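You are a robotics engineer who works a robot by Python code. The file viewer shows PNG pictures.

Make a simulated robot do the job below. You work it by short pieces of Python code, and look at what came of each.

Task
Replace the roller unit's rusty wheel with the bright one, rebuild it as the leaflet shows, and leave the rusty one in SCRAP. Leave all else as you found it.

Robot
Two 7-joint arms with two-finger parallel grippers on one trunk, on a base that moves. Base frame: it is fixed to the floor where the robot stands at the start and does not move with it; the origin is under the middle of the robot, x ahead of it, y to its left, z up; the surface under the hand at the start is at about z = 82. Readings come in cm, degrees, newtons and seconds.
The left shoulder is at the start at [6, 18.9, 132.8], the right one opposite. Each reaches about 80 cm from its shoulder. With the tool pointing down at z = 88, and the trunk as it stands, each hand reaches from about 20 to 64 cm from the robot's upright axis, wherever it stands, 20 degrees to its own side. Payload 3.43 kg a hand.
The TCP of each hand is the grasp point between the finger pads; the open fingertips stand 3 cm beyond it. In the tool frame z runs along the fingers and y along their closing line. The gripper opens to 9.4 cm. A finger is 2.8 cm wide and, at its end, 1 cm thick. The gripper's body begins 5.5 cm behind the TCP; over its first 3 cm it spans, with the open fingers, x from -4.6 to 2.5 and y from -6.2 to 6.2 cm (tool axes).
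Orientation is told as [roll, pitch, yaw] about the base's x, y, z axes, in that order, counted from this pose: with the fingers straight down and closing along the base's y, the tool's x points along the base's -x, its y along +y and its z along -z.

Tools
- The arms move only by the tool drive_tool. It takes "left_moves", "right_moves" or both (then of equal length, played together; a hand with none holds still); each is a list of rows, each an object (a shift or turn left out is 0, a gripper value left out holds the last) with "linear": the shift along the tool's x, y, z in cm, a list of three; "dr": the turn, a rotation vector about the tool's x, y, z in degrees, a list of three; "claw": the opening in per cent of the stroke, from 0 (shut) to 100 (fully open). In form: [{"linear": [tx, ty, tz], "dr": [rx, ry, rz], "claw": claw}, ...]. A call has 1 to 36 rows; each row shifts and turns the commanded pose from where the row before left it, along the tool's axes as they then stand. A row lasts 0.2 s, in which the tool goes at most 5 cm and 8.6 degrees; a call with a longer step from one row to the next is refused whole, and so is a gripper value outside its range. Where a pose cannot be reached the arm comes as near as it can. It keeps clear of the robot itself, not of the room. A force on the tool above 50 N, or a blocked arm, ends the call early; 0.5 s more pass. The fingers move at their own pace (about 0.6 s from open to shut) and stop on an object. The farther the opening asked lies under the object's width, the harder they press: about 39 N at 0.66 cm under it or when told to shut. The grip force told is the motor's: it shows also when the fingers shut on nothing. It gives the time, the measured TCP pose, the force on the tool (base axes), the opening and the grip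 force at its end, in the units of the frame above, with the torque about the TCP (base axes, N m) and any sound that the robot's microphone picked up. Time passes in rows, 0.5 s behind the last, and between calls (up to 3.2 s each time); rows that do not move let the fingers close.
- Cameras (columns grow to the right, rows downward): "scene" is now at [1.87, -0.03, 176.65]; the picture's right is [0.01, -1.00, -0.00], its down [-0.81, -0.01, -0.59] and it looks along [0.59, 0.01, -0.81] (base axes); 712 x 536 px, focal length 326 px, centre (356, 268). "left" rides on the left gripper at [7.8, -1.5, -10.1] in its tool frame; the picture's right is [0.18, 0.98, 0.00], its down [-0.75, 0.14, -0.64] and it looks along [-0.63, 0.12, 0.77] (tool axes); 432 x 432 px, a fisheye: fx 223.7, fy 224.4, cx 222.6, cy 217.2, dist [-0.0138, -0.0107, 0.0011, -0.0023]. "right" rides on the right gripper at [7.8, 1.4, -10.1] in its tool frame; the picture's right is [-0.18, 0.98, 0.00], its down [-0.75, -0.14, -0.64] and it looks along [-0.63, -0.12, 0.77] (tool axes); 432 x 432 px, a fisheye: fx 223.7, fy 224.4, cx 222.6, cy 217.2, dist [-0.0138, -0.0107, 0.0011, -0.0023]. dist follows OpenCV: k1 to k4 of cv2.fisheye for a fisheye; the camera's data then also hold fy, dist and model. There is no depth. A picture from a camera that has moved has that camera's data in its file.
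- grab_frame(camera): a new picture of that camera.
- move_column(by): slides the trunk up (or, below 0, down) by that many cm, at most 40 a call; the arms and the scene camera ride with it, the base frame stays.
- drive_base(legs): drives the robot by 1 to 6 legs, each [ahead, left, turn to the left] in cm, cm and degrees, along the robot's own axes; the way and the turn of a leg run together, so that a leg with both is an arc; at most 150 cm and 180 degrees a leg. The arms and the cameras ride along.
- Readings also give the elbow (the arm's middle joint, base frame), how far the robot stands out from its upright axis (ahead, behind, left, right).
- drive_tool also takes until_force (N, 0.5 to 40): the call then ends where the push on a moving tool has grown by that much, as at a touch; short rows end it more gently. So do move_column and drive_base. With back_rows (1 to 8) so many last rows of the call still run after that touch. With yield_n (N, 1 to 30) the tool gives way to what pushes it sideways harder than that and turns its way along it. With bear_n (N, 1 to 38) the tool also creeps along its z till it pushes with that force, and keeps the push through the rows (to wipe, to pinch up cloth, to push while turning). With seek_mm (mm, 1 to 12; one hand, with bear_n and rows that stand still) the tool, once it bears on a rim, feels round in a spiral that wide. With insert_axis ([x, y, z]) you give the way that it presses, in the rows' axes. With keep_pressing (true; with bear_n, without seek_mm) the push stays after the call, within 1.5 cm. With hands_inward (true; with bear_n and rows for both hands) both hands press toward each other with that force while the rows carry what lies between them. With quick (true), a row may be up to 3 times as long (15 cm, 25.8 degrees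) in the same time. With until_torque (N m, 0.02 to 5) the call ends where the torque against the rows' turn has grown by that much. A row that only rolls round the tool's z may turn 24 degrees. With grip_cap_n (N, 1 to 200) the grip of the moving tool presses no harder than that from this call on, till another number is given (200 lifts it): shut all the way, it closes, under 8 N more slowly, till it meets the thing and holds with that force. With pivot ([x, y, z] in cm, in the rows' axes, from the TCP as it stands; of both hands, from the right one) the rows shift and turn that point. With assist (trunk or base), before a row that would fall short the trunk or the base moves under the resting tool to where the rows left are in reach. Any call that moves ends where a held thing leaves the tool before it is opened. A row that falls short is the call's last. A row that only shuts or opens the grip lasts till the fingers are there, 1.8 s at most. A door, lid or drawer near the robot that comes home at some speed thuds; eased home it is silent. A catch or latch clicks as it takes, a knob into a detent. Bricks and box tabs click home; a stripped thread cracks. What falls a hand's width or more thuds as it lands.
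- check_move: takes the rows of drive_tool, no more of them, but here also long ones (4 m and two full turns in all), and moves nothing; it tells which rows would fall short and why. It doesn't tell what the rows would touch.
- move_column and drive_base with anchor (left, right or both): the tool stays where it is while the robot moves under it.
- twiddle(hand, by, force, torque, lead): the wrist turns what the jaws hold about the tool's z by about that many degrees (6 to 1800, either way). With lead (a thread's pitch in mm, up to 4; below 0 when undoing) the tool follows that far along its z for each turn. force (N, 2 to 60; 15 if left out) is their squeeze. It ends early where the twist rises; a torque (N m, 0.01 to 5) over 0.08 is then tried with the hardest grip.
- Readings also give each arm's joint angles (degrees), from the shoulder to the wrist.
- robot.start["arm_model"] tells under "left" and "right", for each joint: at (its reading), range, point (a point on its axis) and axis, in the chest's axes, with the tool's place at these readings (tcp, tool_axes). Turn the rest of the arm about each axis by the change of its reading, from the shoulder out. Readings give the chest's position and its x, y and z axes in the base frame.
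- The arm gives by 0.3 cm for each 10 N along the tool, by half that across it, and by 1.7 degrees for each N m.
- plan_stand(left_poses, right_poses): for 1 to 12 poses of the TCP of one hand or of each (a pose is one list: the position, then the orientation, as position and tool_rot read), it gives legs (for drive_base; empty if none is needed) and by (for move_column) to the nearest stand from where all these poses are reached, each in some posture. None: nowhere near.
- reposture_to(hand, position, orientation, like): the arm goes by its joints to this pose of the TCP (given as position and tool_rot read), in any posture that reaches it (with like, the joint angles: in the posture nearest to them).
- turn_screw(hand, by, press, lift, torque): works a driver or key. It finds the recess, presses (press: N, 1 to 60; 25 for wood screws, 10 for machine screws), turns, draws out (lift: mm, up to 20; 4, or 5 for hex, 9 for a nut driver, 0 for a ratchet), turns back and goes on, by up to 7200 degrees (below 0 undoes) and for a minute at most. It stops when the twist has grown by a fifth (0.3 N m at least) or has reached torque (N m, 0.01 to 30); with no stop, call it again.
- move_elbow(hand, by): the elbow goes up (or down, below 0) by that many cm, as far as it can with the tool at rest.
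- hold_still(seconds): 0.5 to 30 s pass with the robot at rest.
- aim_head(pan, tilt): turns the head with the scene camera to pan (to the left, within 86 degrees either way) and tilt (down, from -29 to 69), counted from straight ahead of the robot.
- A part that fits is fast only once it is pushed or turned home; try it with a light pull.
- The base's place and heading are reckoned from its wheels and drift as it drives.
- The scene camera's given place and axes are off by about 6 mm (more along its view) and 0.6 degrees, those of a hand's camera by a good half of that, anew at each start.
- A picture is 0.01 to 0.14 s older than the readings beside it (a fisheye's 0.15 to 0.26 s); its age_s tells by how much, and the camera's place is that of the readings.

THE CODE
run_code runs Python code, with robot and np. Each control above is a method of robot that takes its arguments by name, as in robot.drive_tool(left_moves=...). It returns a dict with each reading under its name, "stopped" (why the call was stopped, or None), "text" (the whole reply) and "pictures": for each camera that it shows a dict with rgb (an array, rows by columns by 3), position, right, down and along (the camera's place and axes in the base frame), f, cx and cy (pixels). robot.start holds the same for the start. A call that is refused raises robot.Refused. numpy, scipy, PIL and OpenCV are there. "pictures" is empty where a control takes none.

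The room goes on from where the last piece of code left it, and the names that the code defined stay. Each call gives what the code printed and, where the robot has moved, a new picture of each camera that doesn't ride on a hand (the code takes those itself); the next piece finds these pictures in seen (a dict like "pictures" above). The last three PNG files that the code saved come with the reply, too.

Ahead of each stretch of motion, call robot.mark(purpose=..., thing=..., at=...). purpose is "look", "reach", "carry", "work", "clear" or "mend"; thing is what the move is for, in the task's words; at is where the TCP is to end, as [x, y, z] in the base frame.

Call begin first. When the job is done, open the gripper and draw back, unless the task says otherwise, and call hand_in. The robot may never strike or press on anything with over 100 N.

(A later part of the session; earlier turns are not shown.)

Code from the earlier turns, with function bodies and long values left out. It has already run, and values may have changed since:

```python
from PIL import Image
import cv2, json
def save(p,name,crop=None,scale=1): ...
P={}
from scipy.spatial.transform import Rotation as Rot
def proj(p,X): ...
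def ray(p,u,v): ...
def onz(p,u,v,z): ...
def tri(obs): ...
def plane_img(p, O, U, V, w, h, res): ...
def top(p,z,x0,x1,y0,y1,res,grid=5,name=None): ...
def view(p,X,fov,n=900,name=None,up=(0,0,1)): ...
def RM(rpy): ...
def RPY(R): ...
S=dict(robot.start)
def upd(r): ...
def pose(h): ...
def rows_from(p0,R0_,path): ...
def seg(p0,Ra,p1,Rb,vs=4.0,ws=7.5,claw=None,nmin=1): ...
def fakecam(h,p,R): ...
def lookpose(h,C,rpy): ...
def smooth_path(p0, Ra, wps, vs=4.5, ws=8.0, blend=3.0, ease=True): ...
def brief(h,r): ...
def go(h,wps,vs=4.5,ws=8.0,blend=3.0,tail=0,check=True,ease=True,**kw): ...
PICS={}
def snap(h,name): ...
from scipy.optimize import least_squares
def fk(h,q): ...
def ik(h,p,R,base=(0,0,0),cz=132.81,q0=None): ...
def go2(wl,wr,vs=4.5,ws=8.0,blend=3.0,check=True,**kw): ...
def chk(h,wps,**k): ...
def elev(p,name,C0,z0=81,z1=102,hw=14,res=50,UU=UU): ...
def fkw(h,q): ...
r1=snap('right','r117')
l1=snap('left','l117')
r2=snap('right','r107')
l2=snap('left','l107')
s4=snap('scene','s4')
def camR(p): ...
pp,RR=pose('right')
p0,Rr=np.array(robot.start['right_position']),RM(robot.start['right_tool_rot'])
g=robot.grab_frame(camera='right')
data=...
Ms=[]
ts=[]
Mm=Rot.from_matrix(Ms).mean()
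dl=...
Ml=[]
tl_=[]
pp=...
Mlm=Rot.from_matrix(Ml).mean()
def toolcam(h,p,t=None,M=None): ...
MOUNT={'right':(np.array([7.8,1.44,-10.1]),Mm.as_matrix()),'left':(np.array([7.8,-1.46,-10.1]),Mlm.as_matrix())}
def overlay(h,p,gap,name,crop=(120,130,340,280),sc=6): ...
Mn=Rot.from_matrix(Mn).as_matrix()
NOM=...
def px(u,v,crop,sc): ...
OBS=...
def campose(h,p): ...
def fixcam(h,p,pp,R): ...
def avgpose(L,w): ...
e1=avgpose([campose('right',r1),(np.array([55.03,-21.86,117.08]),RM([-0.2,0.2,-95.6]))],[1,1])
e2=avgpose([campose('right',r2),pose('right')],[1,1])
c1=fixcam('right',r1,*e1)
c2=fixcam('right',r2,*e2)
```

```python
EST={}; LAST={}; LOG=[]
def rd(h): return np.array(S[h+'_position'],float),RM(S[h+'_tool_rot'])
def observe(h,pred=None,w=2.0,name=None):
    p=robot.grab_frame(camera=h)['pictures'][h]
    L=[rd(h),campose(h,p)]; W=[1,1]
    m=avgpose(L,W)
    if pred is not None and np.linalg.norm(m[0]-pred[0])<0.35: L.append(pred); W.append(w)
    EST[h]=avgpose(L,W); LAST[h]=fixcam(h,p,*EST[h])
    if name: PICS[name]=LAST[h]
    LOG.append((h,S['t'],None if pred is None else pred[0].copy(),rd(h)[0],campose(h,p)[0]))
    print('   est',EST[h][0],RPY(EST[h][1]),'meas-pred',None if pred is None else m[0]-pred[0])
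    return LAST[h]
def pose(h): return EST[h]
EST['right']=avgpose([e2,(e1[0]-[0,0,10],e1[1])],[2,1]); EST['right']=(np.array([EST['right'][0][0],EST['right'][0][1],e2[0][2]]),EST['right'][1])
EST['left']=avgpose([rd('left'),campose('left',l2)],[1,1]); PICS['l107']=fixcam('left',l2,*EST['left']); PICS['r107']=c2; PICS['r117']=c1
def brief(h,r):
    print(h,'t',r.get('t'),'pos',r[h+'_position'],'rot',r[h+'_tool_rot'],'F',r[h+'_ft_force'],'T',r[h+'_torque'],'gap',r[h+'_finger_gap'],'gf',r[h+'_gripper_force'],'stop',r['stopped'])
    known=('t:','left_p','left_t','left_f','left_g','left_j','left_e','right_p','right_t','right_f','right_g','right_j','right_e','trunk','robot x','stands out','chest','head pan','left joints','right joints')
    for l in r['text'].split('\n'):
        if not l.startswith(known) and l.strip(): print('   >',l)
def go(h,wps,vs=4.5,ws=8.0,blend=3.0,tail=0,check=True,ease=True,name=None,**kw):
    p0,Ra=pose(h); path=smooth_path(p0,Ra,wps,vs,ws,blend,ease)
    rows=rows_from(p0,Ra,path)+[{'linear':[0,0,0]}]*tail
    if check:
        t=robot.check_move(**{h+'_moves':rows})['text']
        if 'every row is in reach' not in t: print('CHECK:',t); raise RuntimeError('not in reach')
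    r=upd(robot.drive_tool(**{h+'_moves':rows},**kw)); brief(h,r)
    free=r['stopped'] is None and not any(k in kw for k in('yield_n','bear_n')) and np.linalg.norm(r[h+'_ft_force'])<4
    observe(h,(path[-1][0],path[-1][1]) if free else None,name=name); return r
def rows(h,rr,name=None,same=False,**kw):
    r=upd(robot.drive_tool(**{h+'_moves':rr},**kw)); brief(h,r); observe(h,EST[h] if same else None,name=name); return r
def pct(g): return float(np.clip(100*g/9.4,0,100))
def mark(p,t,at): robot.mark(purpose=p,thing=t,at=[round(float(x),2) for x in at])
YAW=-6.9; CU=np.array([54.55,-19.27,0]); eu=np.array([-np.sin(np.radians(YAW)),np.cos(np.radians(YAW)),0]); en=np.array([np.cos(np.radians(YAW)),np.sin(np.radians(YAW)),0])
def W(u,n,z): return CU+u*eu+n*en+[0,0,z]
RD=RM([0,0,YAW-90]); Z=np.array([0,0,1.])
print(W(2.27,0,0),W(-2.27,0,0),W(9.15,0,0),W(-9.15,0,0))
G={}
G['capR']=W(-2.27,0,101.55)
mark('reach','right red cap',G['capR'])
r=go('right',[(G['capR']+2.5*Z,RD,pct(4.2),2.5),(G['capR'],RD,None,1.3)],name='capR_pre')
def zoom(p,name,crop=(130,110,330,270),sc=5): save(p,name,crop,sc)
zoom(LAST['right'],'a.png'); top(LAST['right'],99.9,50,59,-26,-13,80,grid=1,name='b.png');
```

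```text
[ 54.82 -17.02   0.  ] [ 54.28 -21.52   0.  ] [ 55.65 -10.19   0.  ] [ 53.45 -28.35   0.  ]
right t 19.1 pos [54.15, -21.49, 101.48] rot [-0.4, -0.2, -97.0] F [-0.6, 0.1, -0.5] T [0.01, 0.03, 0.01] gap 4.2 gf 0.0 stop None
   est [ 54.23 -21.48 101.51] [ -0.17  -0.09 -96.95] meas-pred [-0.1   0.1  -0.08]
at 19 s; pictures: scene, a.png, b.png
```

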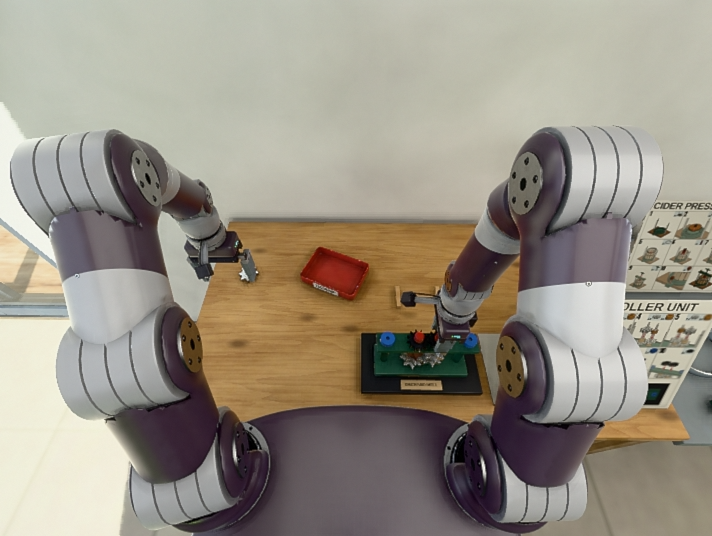

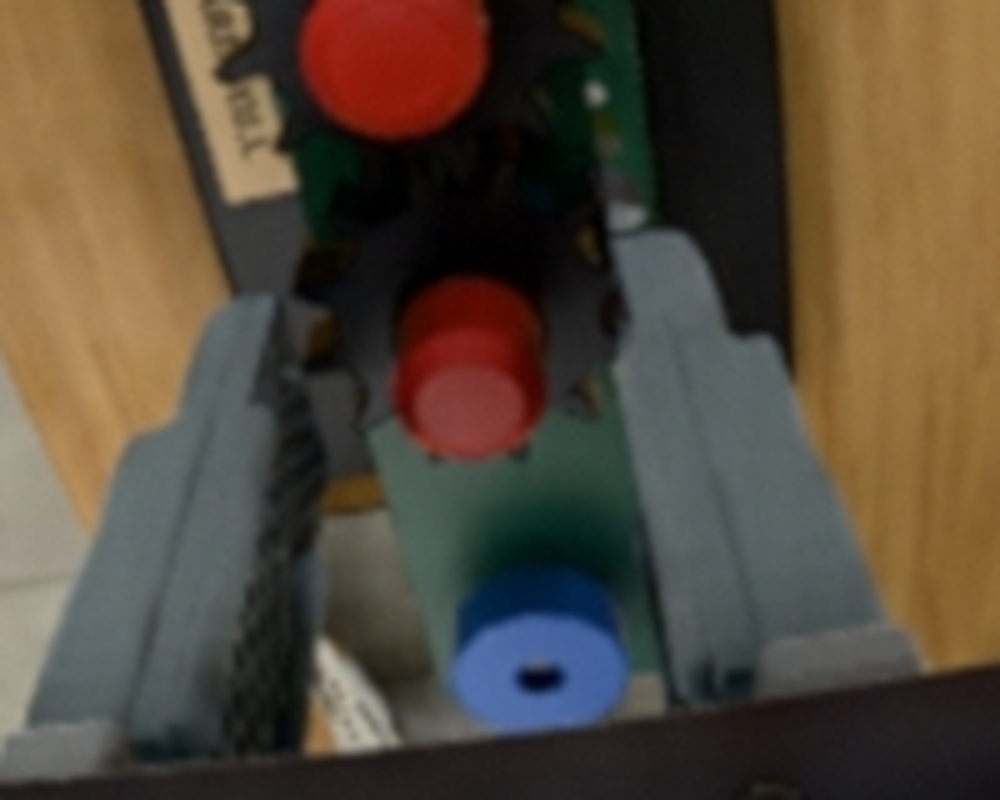

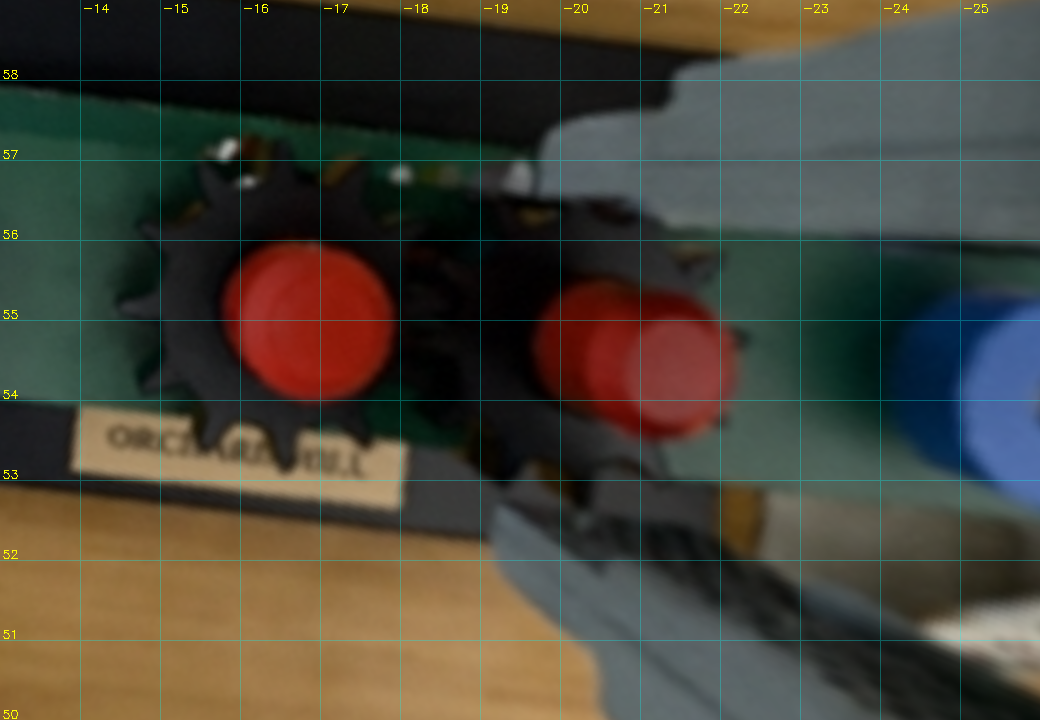

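```python
STILL={'linear':[0,0,0]}
mark('reach','right red cap',G['capR'])
r=rows('right',[{'linear':[0,0.12,0],'claw':pct(3.0)},{'claw':0},STILL,STILL,STILL],grip_cap_n=30,name='capR_grip')
print(r['text'])
zoom(LAST['right'],'a.png')
```

```text
right t 20.8 pos [54.28, -21.49, 101.48] rot [-0.3, 0.1, -97.0] F [-2.3, -0.9, 2.8] T [-0.03, 0.0, -0.03] gap 1.9 gf 27.0 stop None
   > left_mean force: [0.24, -0.4, -0.23]
   > right_mean force: [-2.08, -0.69, 2.16]
   est [ 54.3  -21.49 101.44] [ -0.25   0.15 -97.03] meas-pred None
t: 20.8
left_position: [71.88, 24.51, 106.91]
left_tool_rot: [-0.1, 0.1, -6.1]
left_ft_force: [0.1, -0.5, -0.7]
left_mean force: [0.24, -0.4, -0.23]
left_torque: [0.01, 0.02, -0.01]
left_finger_gap: 9.42
left_gripper_force: 0.0
left_joint angles: [14.9, 28.8, 11.1, 101.5, -0.1, 38.7, -14.9]
left_elbow: [52.4, 21.45, 146.8]
right_position: [54.28, -21.49, 101.48]
right_tool_rot: [-0.3, 0.1, -97.0]
right_ft_force: [-2.3, -0.9, 2.8]
right_mean force: [-2.08, -0.69, 2.16]
right_torque: [-0.03, 0.0, -0.03]
right_finger_gap: 1.9
right_gripper_force: 27.0
right_joint angles: [-0.9, 24.6, 10.0, 136.2, 1.2, 9.4, 90.8]
right_elbow: [46.56, -21.0, 148.21]
right joints allow a turn about the tool's z of: [80.0, -260.0]
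trunk travel left (down, up): [-80.1, 18.9]
robot x, y, heading: [24.09, 0.09, -6.1]
stands out: [49.9, 25.5, 35.4, 25.5]
chest position: [24.48, 0.03, 122.55]
chest axes: [[0.9944, -0.1055, -0.001], [0.1055, 0.9944, -0.0001], [0.001, 0.0, 1.0]]
head pan, tilt: [0.5, 54.0]
at 21 s; pictures: scene, a.png
```

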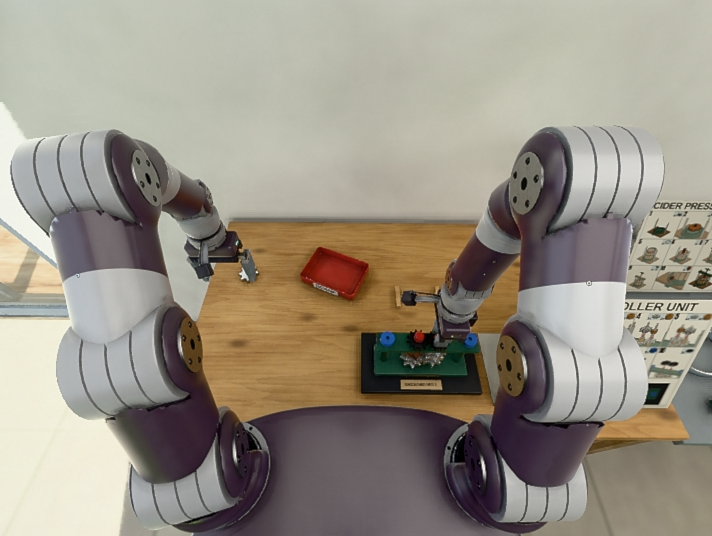

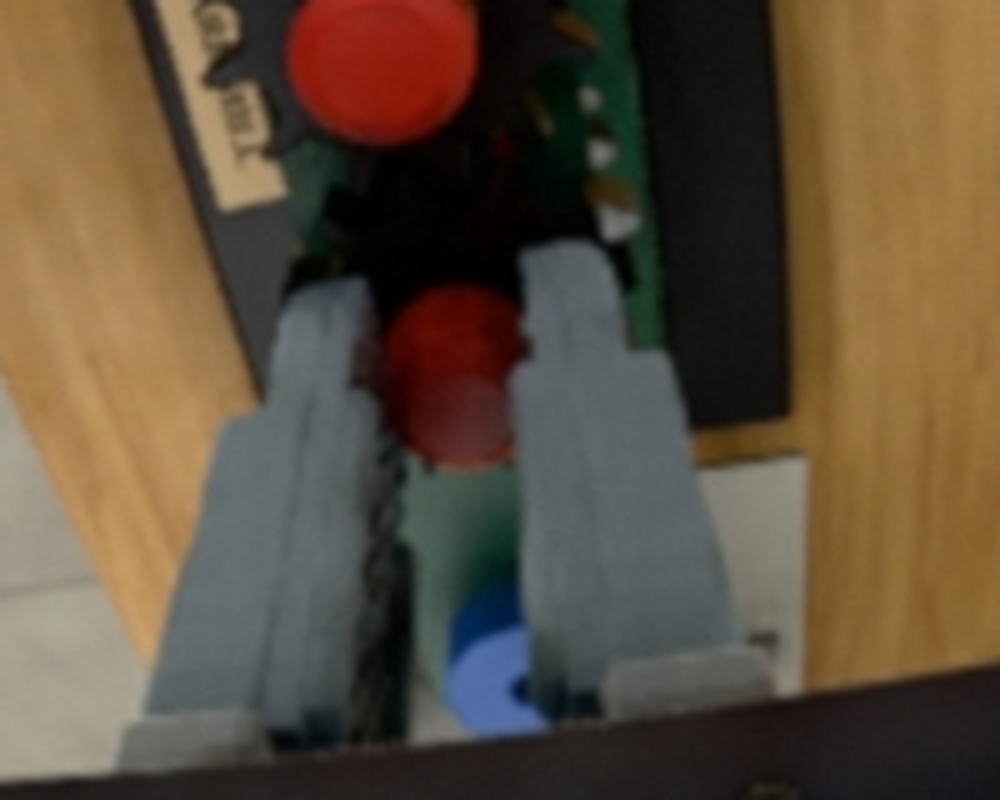

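```python
G['capR_m']=EST['right']
mark('work','right red cap',G['capR']+2.5*Z)
r=go('right',[(EST['right'][0]+2.5*Z,EST['right'][1],None,0.4)],until_force=18,ease=False,name='capR_up')
zoom(LAST['right'],'a.png',(130,60,330,270)); view(snap('scene','s'),[55,-19,95],24,900,'b.png');
```

```text
right t 22.6 pos [54.34, -21.54, 103.96] rot [-0.2, 0.1, -97.0] F [0.5, -0.5, -0.5] T [-0.02, -0.01, -0.02] gap 1.9 gf 26.8 stop None
   > heard: pop
   est [ 54.31 -21.47 103.95] [ -0.22   0.15 -97.03] meas-pred [0.01 0.04 0.  ]
at 23 s; pictures: scene, a.png, b.png
```

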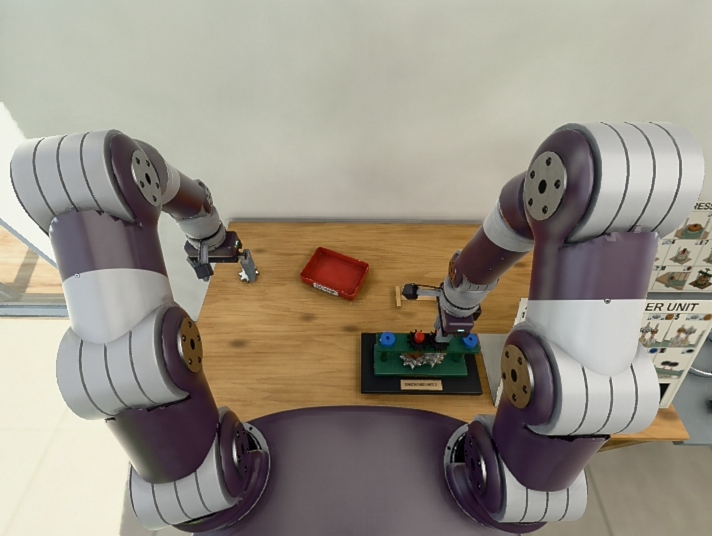

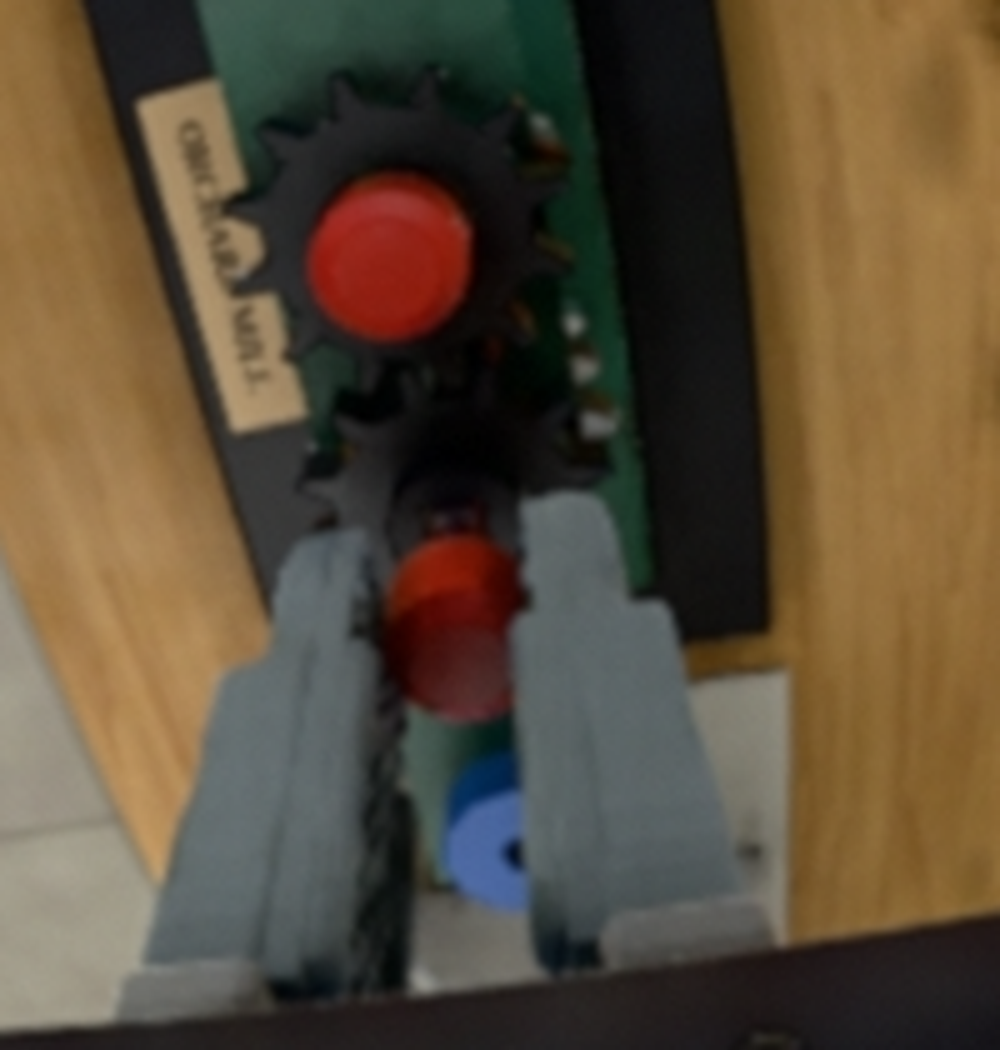

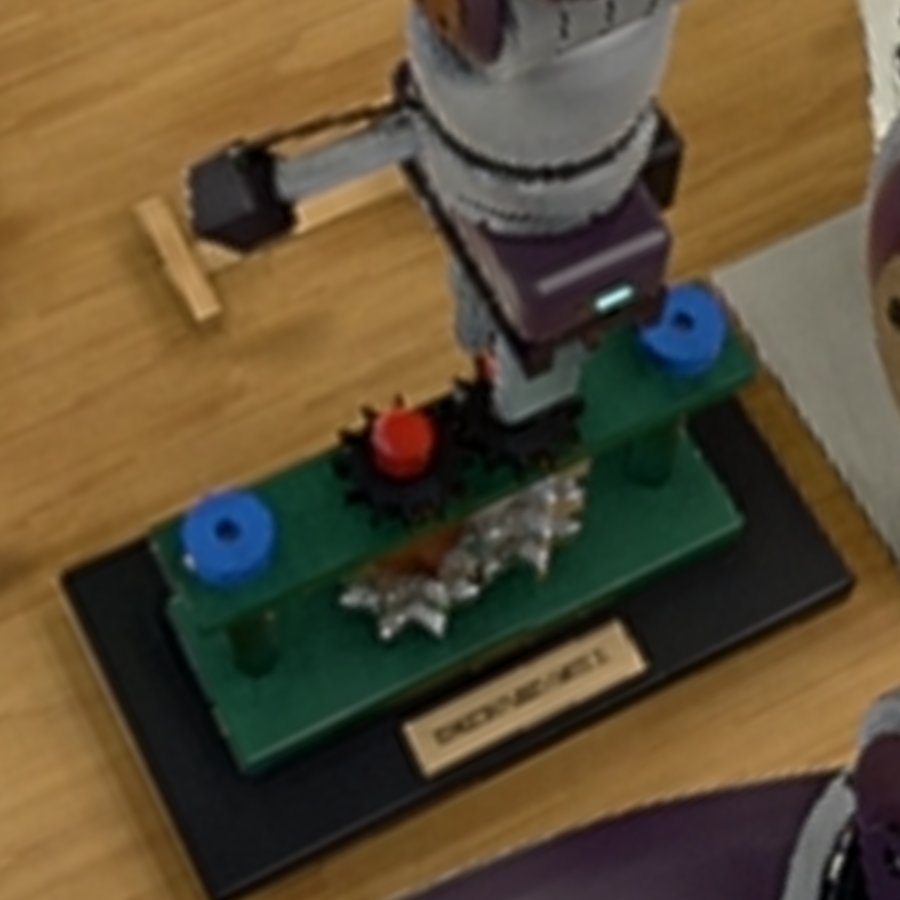

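```python
PK={'capR':(19.5,-7.5),'capL':(19.5,-1.5),'nutR':(19.5,5),'nutL':(19.5,12),'gearR':(25.5,-1),'gearL':(25.5,8),'spacer':(25.5,-9)}
u,n=PK['capR']
mark('carry','right red cap',W(u,n,85.3))
r=go('right',[(W(-1.5,0,106),RD),(W(15,-5.5,105),RD),(W(u,n,96),RD),(W(u,n,86.8),RD,None,3.5)],blend=4)
r=go('right',[(W(u,n,84.6),RD,None,0.25)],until_force=2.5,ease=False,name='capR_down')
zoom(LAST['right'],'a.png',(130,60,330,270))
```

```text
right t 26.1 pos [49.57, 0.8, 86.75] rot [0.2, -0.3, -97.2] F [-0.1, 0.8, -0.5] T [-0.03, -0.02, 0.02] gap 1.9 gf 26.3 stop None
   est [49.5   0.92 86.76] [  0.12  -0.15 -97.04] meas-pred [ 0.1  -0.15 -0.08]
right t 28.4 pos [49.54, 0.98, 85.17] rot [0.1, -0.2, -96.8] F [0.0, 0.5, -0.4] T [0.01, 0.02, 0.03] gap 1.9 gf 26.3 stop stopped in row 9 (right hand): the force on the tool changed by as much as was asked; the commanded pose now lies on the row's line, as far along as the tool got
   > stopped in row 9 (right hand): the force on the tool changed by as much as was asked; the commanded pose now lies on the row's line, as far along as the tool got
   est [49.52  1.02 85.13] [  0.15  -0.19 -96.73] meas-pred None
at 28 s; pictures: scene, a.png
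```

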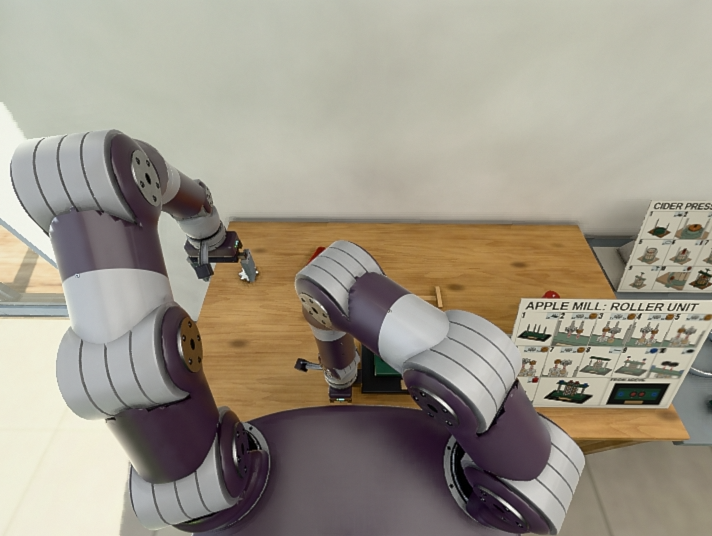

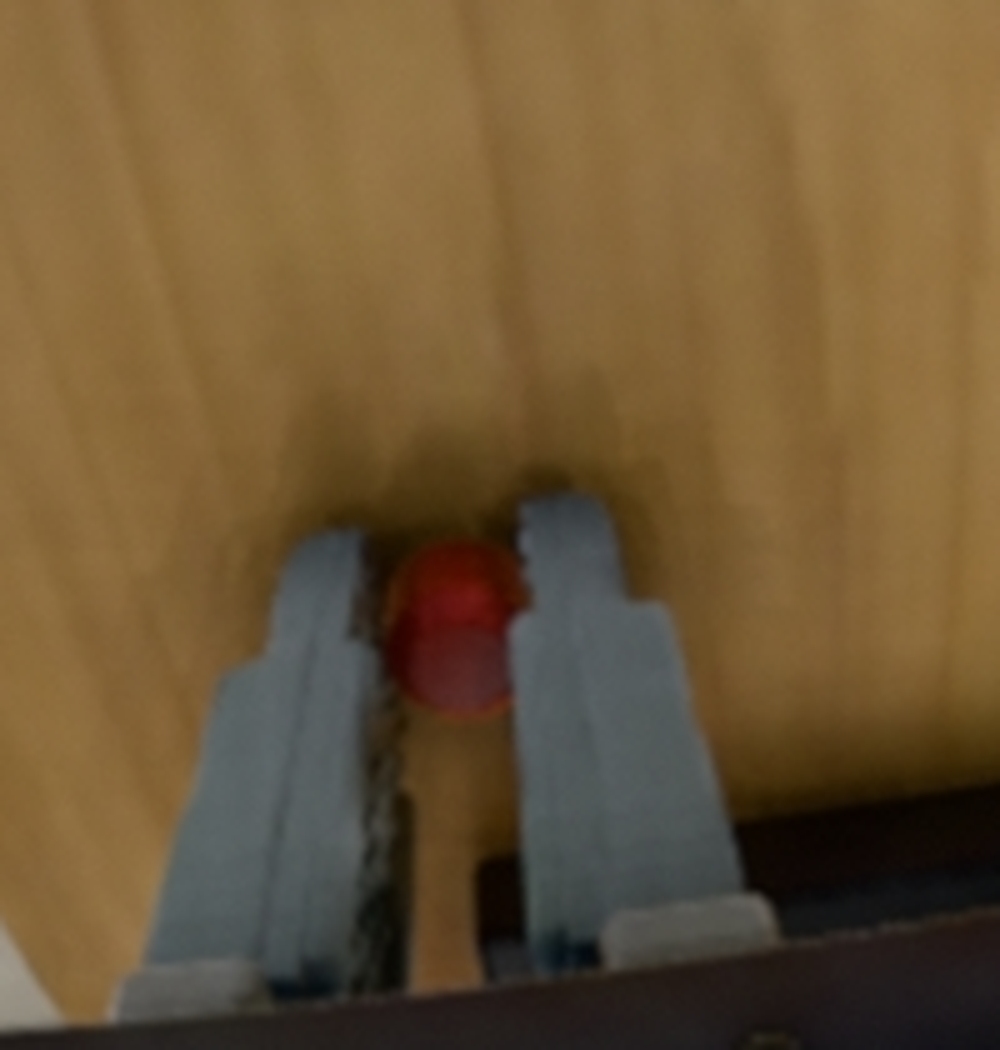

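```python
def go(h,wps,vs=4.5,ws=8.0,blend=3.0,tail=0,check=True,ease=True,name=None,pre=(),post=(),**kw):
    p0,Ra=pose(h); path=smooth_path(p0,Ra,wps,vs,ws,blend,ease)
    rr=list(pre)+rows_from(p0,Ra,path)+list(post)+[{'linear':[0,0,0]}]*tail
    if check:
        t=robot.check_move(**{h+'_moves':rr})['text']
        if 'every row is in reach' not in t: print('CHECK:',t); raise RuntimeError('not in reach')
    r=upd(robot.drive_tool(**{h+'_moves':rr},**kw)); brief(h,r)
    free=r['stopped'] is None and not any(k in kw for k in('yield_n','bear_n')) and np.linalg.norm(r[h+'_ft_force'])<4
    observe(h,(path[-1][0],path[-1][1]) if free else None,name=name); return r
PARK={}
PARK['capR']=EST['right']
u,n=PK['capR']
G['capL']=W(2.27,0.03,101.5)
mark('clear','right red cap',W(u,n,89))
p0=EST['right'][0]
r=go('right',[(p0+11*Z,RD),(W(15,-5.5,104.5),RD),(W(2.27,0,105.5),RD),(G['capL'],RD,None,1.6)],pre=[{'claw':pct(4.2)}],blend=3,name='capL_pre') if False else None
r=upd(robot.drive_tool(right_moves=[{'claw':pct(4.2)},{'linear':[0,0,-1.5]},{'linear':[0,0,-2.5]}])); brief('right',r)
observe('right',(EST['right'][0]-4*EST['right'][1][:,2],EST['right'][1]),name='capR_left')
zoom(LAST['right'],'a.png',(130,60,330,270))
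mark('reach','left red cap',G['capL'])
r=go('right',[(W(u,n,97),RD),(W(15,-5.5,104.5),RD),(W(2.27,0,105.5),RD),(G['capL'],RD,None,1.6)],blend=3,name='capL_pre')
zoom(LAST['right'],'b.png',(130,60,330,270)); top(LAST['right'],99.8,50,59,-26,-13,80,grid=1,name='c.png');
```

```text
right t 29.8 pos [49.54, 0.8, 89.03] rot [0.0, -0.1, -96.8] F [-0.2, 0.0, 0.1] T [0.0, 0.01, -0.04] gap 4.22 gf 0.0 stop None
   est [49.53  0.96 89.08] [  0.11  -0.18 -96.72] meas-pred [ 0.04 -0.16 -0.1 ]
right t 32.4 pos [54.91, -17.08, 101.37] rot [-0.1, 0.0, -96.7] F [0.1, -0.3, 0.0] T [-0.02, 0.01, -0.04] gap 4.22 gf 0.0 stop None
   est [ 54.86 -17.07 101.43] [ -0.04   0.03 -96.79] meas-pred [ 0.02 -0.11 -0.14]
at 32 s; pictures: scene, a.png, b.png, c.png
```

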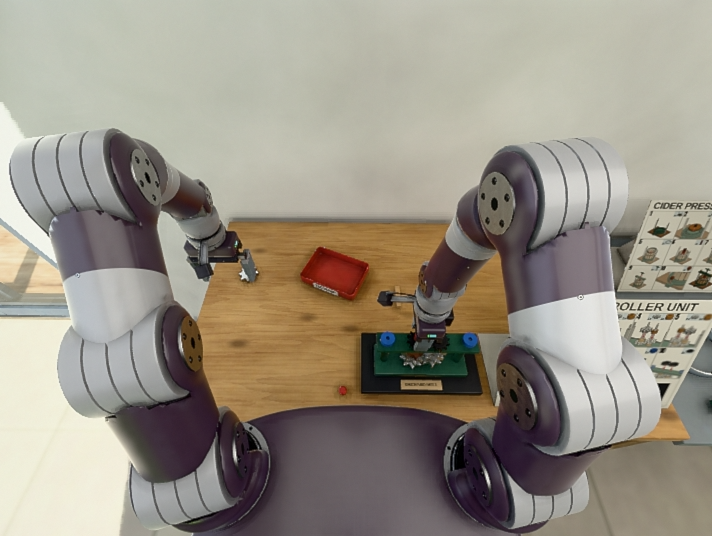

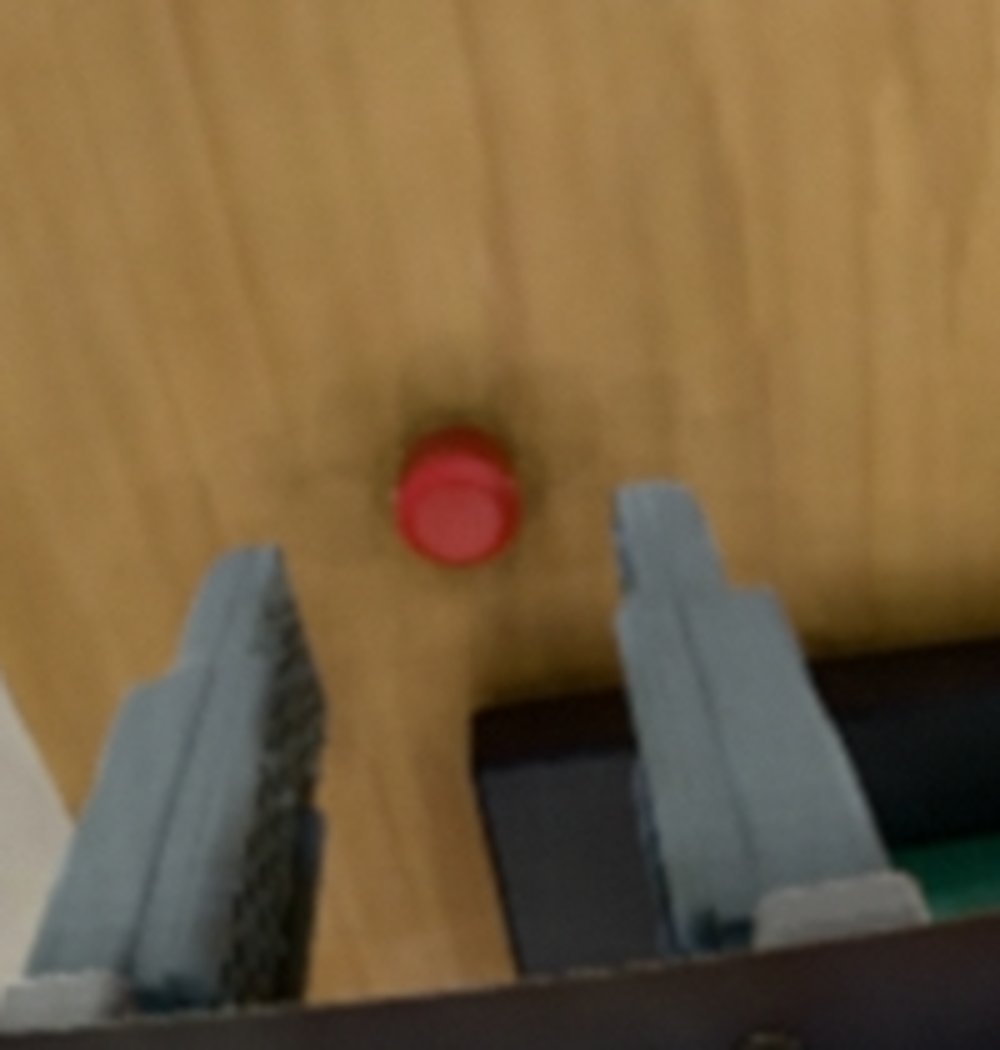

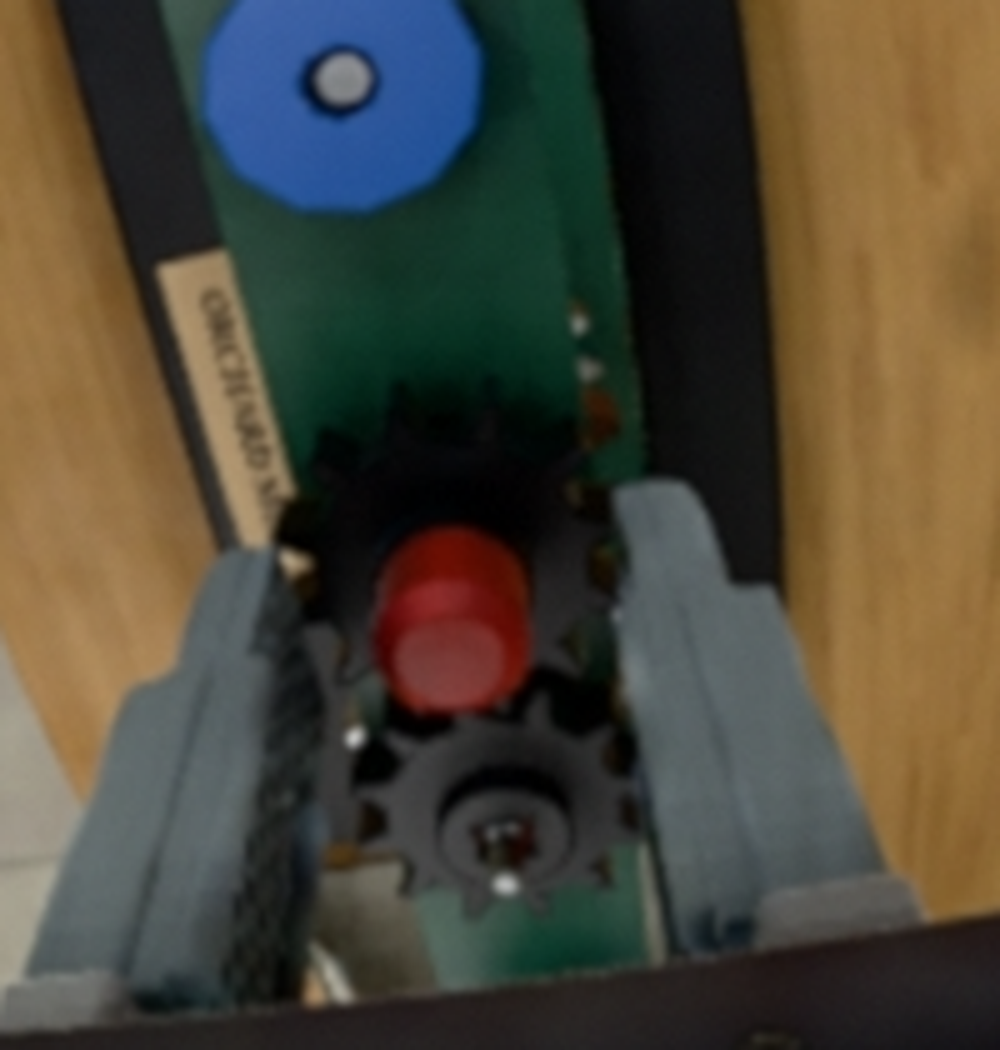

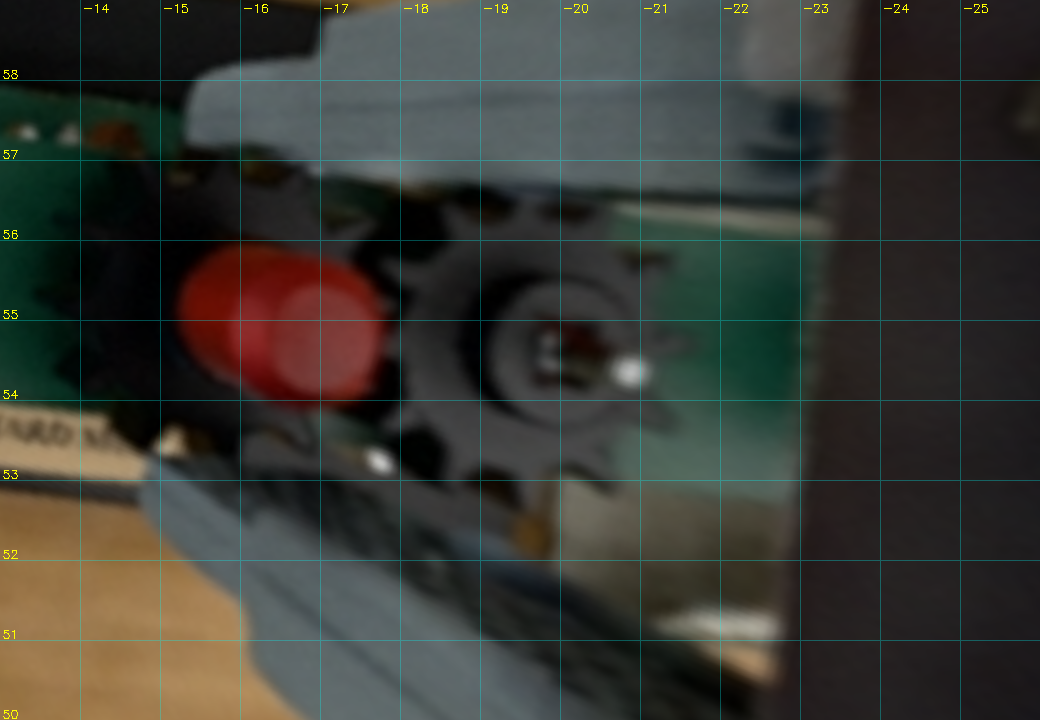

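```python
r=rows('right',[{'claw':0},STILL,STILL],grip_cap_n=30,name='capL_grip',same=True)
G['capL_m']=EST['right']
assert 1.7<r['right_finger_gap']<2.05 and np.linalg.norm(r['right_ft_force'])<10
mark('work','left red cap',G['capL']+2.5*Z)
r=go('right',[(EST['right'][0]+2.5*Z,EST['right'][1],None,0.5)],until_force=18,ease=False,name='capL_up')
zoom(LAST['right'],'a.png',(130,60,330,270))
assert r['stopped'] is None
u,n=PK['capL']
mark('carry','left red cap',W(u,n,85.1))
r=go('right',[(W(3,0,105.3),RD),(W(15,-1,104.5),RD),(W(u,n,96),RD),(W(u,n,85.9),RD,None,3.5)],blend=4)
r=go('right',[(W(u,n,84.6),RD,None,0.2)],until_force=2.5,ease=False,name='capL_down')
PARK['capL']=EST['right']
zoom(LAST['right'],'b.png',(130,60,330,270))
```

```text
right t 34.0 pos [54.78, -17.2, 101.38] rot [0.1, -0.1, -96.5] F [-0.7, 0.7, 2.1] T [0.06, 0.0, -0.04] gap 1.91 gf 26.5 stop None
   > left_mean force: [0.01, 0.41, 0.04]
   > right_mean force: [-0.87, 0.09, 1.16]
   > heard: pop
   est [ 54.82 -17.09 101.43] [  0.05   0.01 -96.68] meas-pred [-0.07 -0.03  0.01]
right t 35.4 pos [54.84, -17.13, 103.94] rot [0.1, 0.0, -96.6] F [0.3, 0.3, 0.7] T [0.02, 0.02, -0.01] gap 1.91 gf 26.1 stop None
   est [ 54.82 -17.12 103.95] [  0.1    0.03 -96.66] meas-pred [-0.01 -0.06  0.03]
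right t 37.9 pos [55.43, 0.4, 86.03] rot [-0.2, 0.2, -97.1] F [-0.3, 0.0, 0.4] T [0.02, 0.01, 0.01] gap 1.91 gf 26.2 stop None
   est [55.43  0.33 85.95] [ -0.05   0.08 -97.  ] meas-pred [0.06 0.13 0.1 ]
right t 39.8 pos [55.43, 0.18, 85.1] rot [-0.2, 0.2, -97.1] F [0.2, -0.1, 0.4] T [-0.01, -0.01, -0.03] gap 1.91 gf 26.8 stop stopped in row 7 (right hand): the force on the tool changed by as much as was asked; the commanded pose now lies on the row's line, as far along as the tool got
   > stopped in row 7 (right hand): the force on the tool changed by as much as was asked; the commanded pose now lies on the row's line, as far along as the tool got
   est [55.43  0.26 85.08] [ -0.19   0.11 -97.1 ] meas-pred None
at 40 s; pictures: scene, a.png, b.png
```

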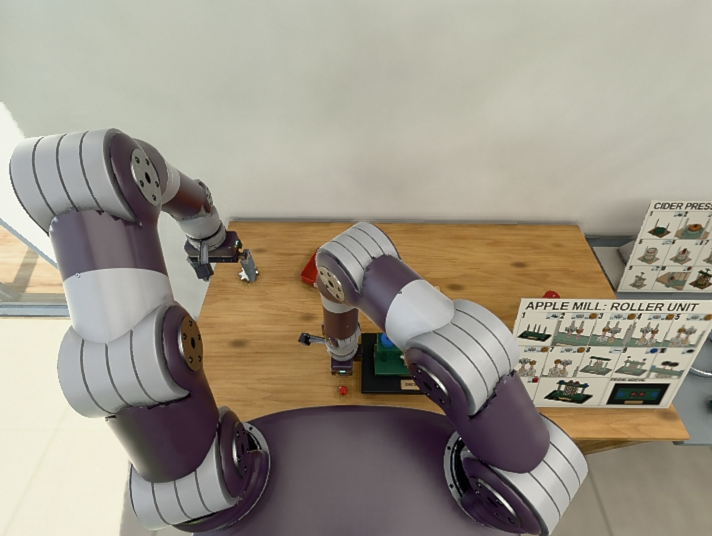

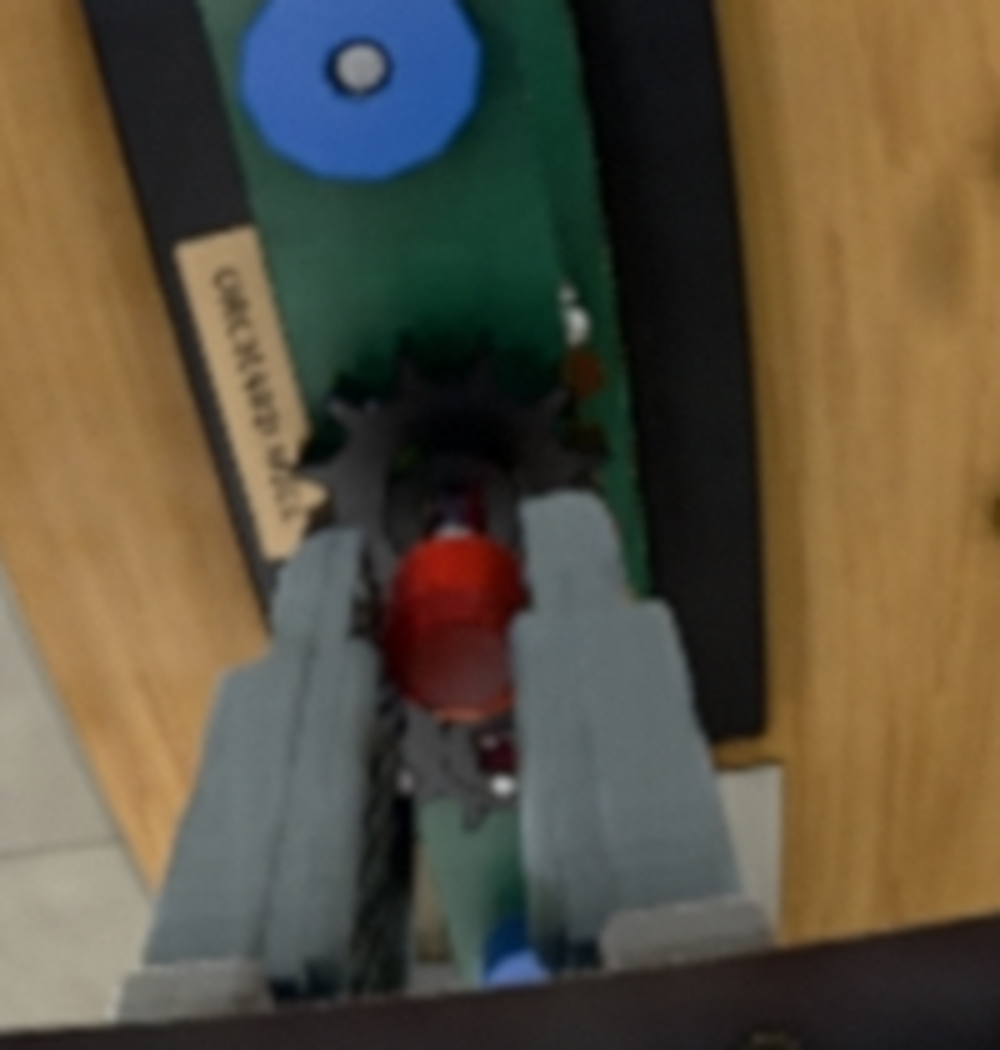

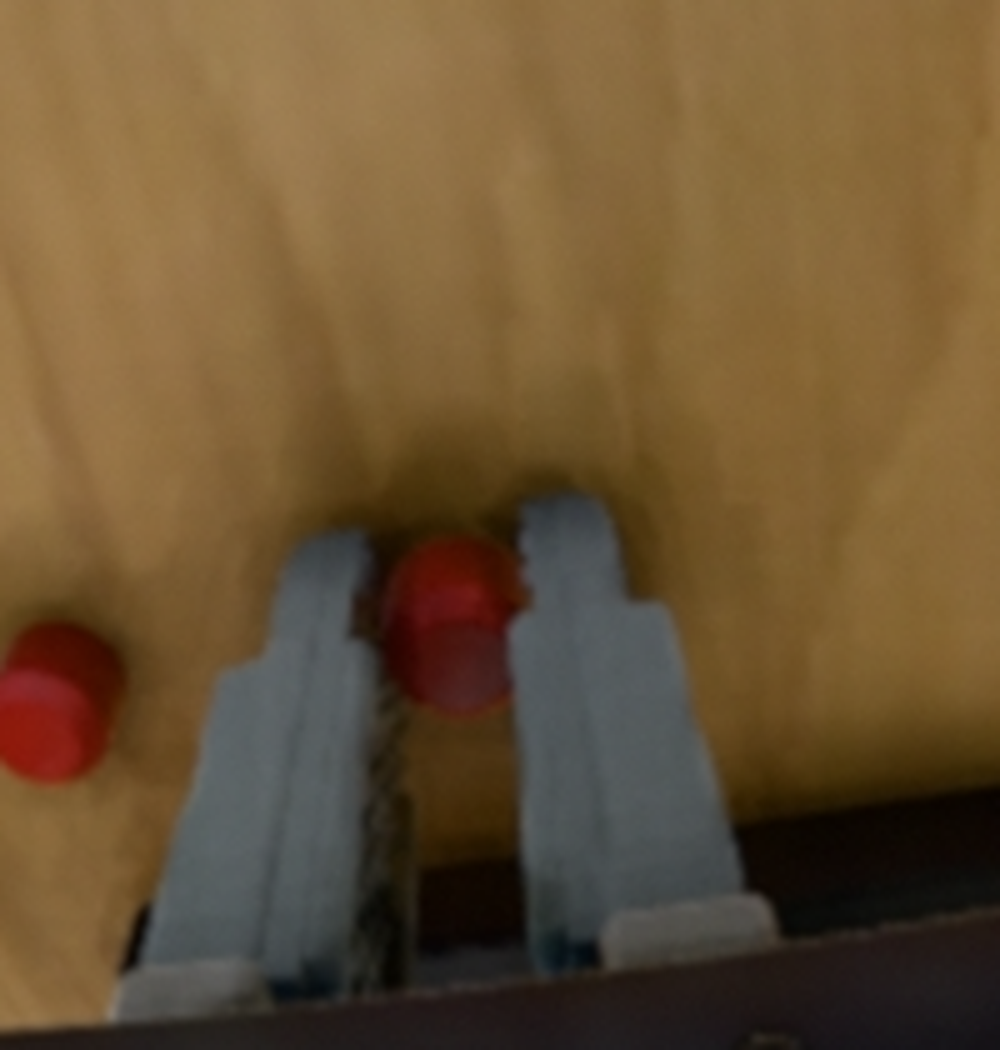

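```python
def utop(p,z,u0,u1,n0,n1,res,gain=1.0,gamma=1.0,marks=()):
    # unit-aligned top view: picture right = -u, picture up = +n
    im=plane_img(p,W(u1,n1,z),-eu,-en,u1-u0,n1-n0,res).astype(float)
    im=np.clip(255*(im*gain/255)**gamma,0,255).astype(np.uint8).copy(); ov=im.copy()
    for n in np.arange(np.ceil(n0),n1):
        r=int(round((n1-n)*res)); cv2.line(ov,(0,r),(im.shape[1],r),(0,255,255),1); cv2.putText(im,'%g'%n,(2,r-2),0,0.4,(255,255,0),1);cv2.putText(ov,'%g'%n,(2,r-2),0,0.4,(255,255,0),1)
    for u in np.arange(np.ceil(u0),u1):
        c=int(round((u1-u)*res)); cv2.line(ov,(c,0),(c,im.shape[0]),(0,255,255),1); cv2.putText(im,'%g'%u,(c+2,12),0,0.4,(255,255,0),1);cv2.putText(ov,'%g'%u,(c+2,12),0,0.4,(255,255,0),1)
    im=cv2.addWeighted(im,0.8,ov,0.2,0)
    for u,n in marks: cv2.circle(im,(int(round((u1-u)*res)),int(round((n1-n)*res))),3,(255,0,255),-1)
    return im
def teeth(u,n,r,k,ph): return [(u+r*np.sin(np.radians(ph+360/k*i)),n+r*np.cos(np.radians(ph+360/k*i))) for i in range(k)]+[(u,n)]
def sv(im,name): Image.fromarray(im).save(name)
mk=teeth(2.27,0,2.55,12,0)+teeth(-2.27,0,2.55,12,0)
sv(utop(PICS['r107'],97.35,-6,6,-3.5,3.5,100,1.5,0.6,mk),'a.png')
sv(utop(PICS['capR_up'],97.35,-6,6,-3.5,3.5,100,1.5,0.6,mk),'b.png')
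sv(utop(PICS['capL_pre'],97.35,-6,6,-3.5,3.5,100,1.5,0.6,mk),'c.png')
```

```text
at 40 s; pictures: a.png, b.png, c.png
```

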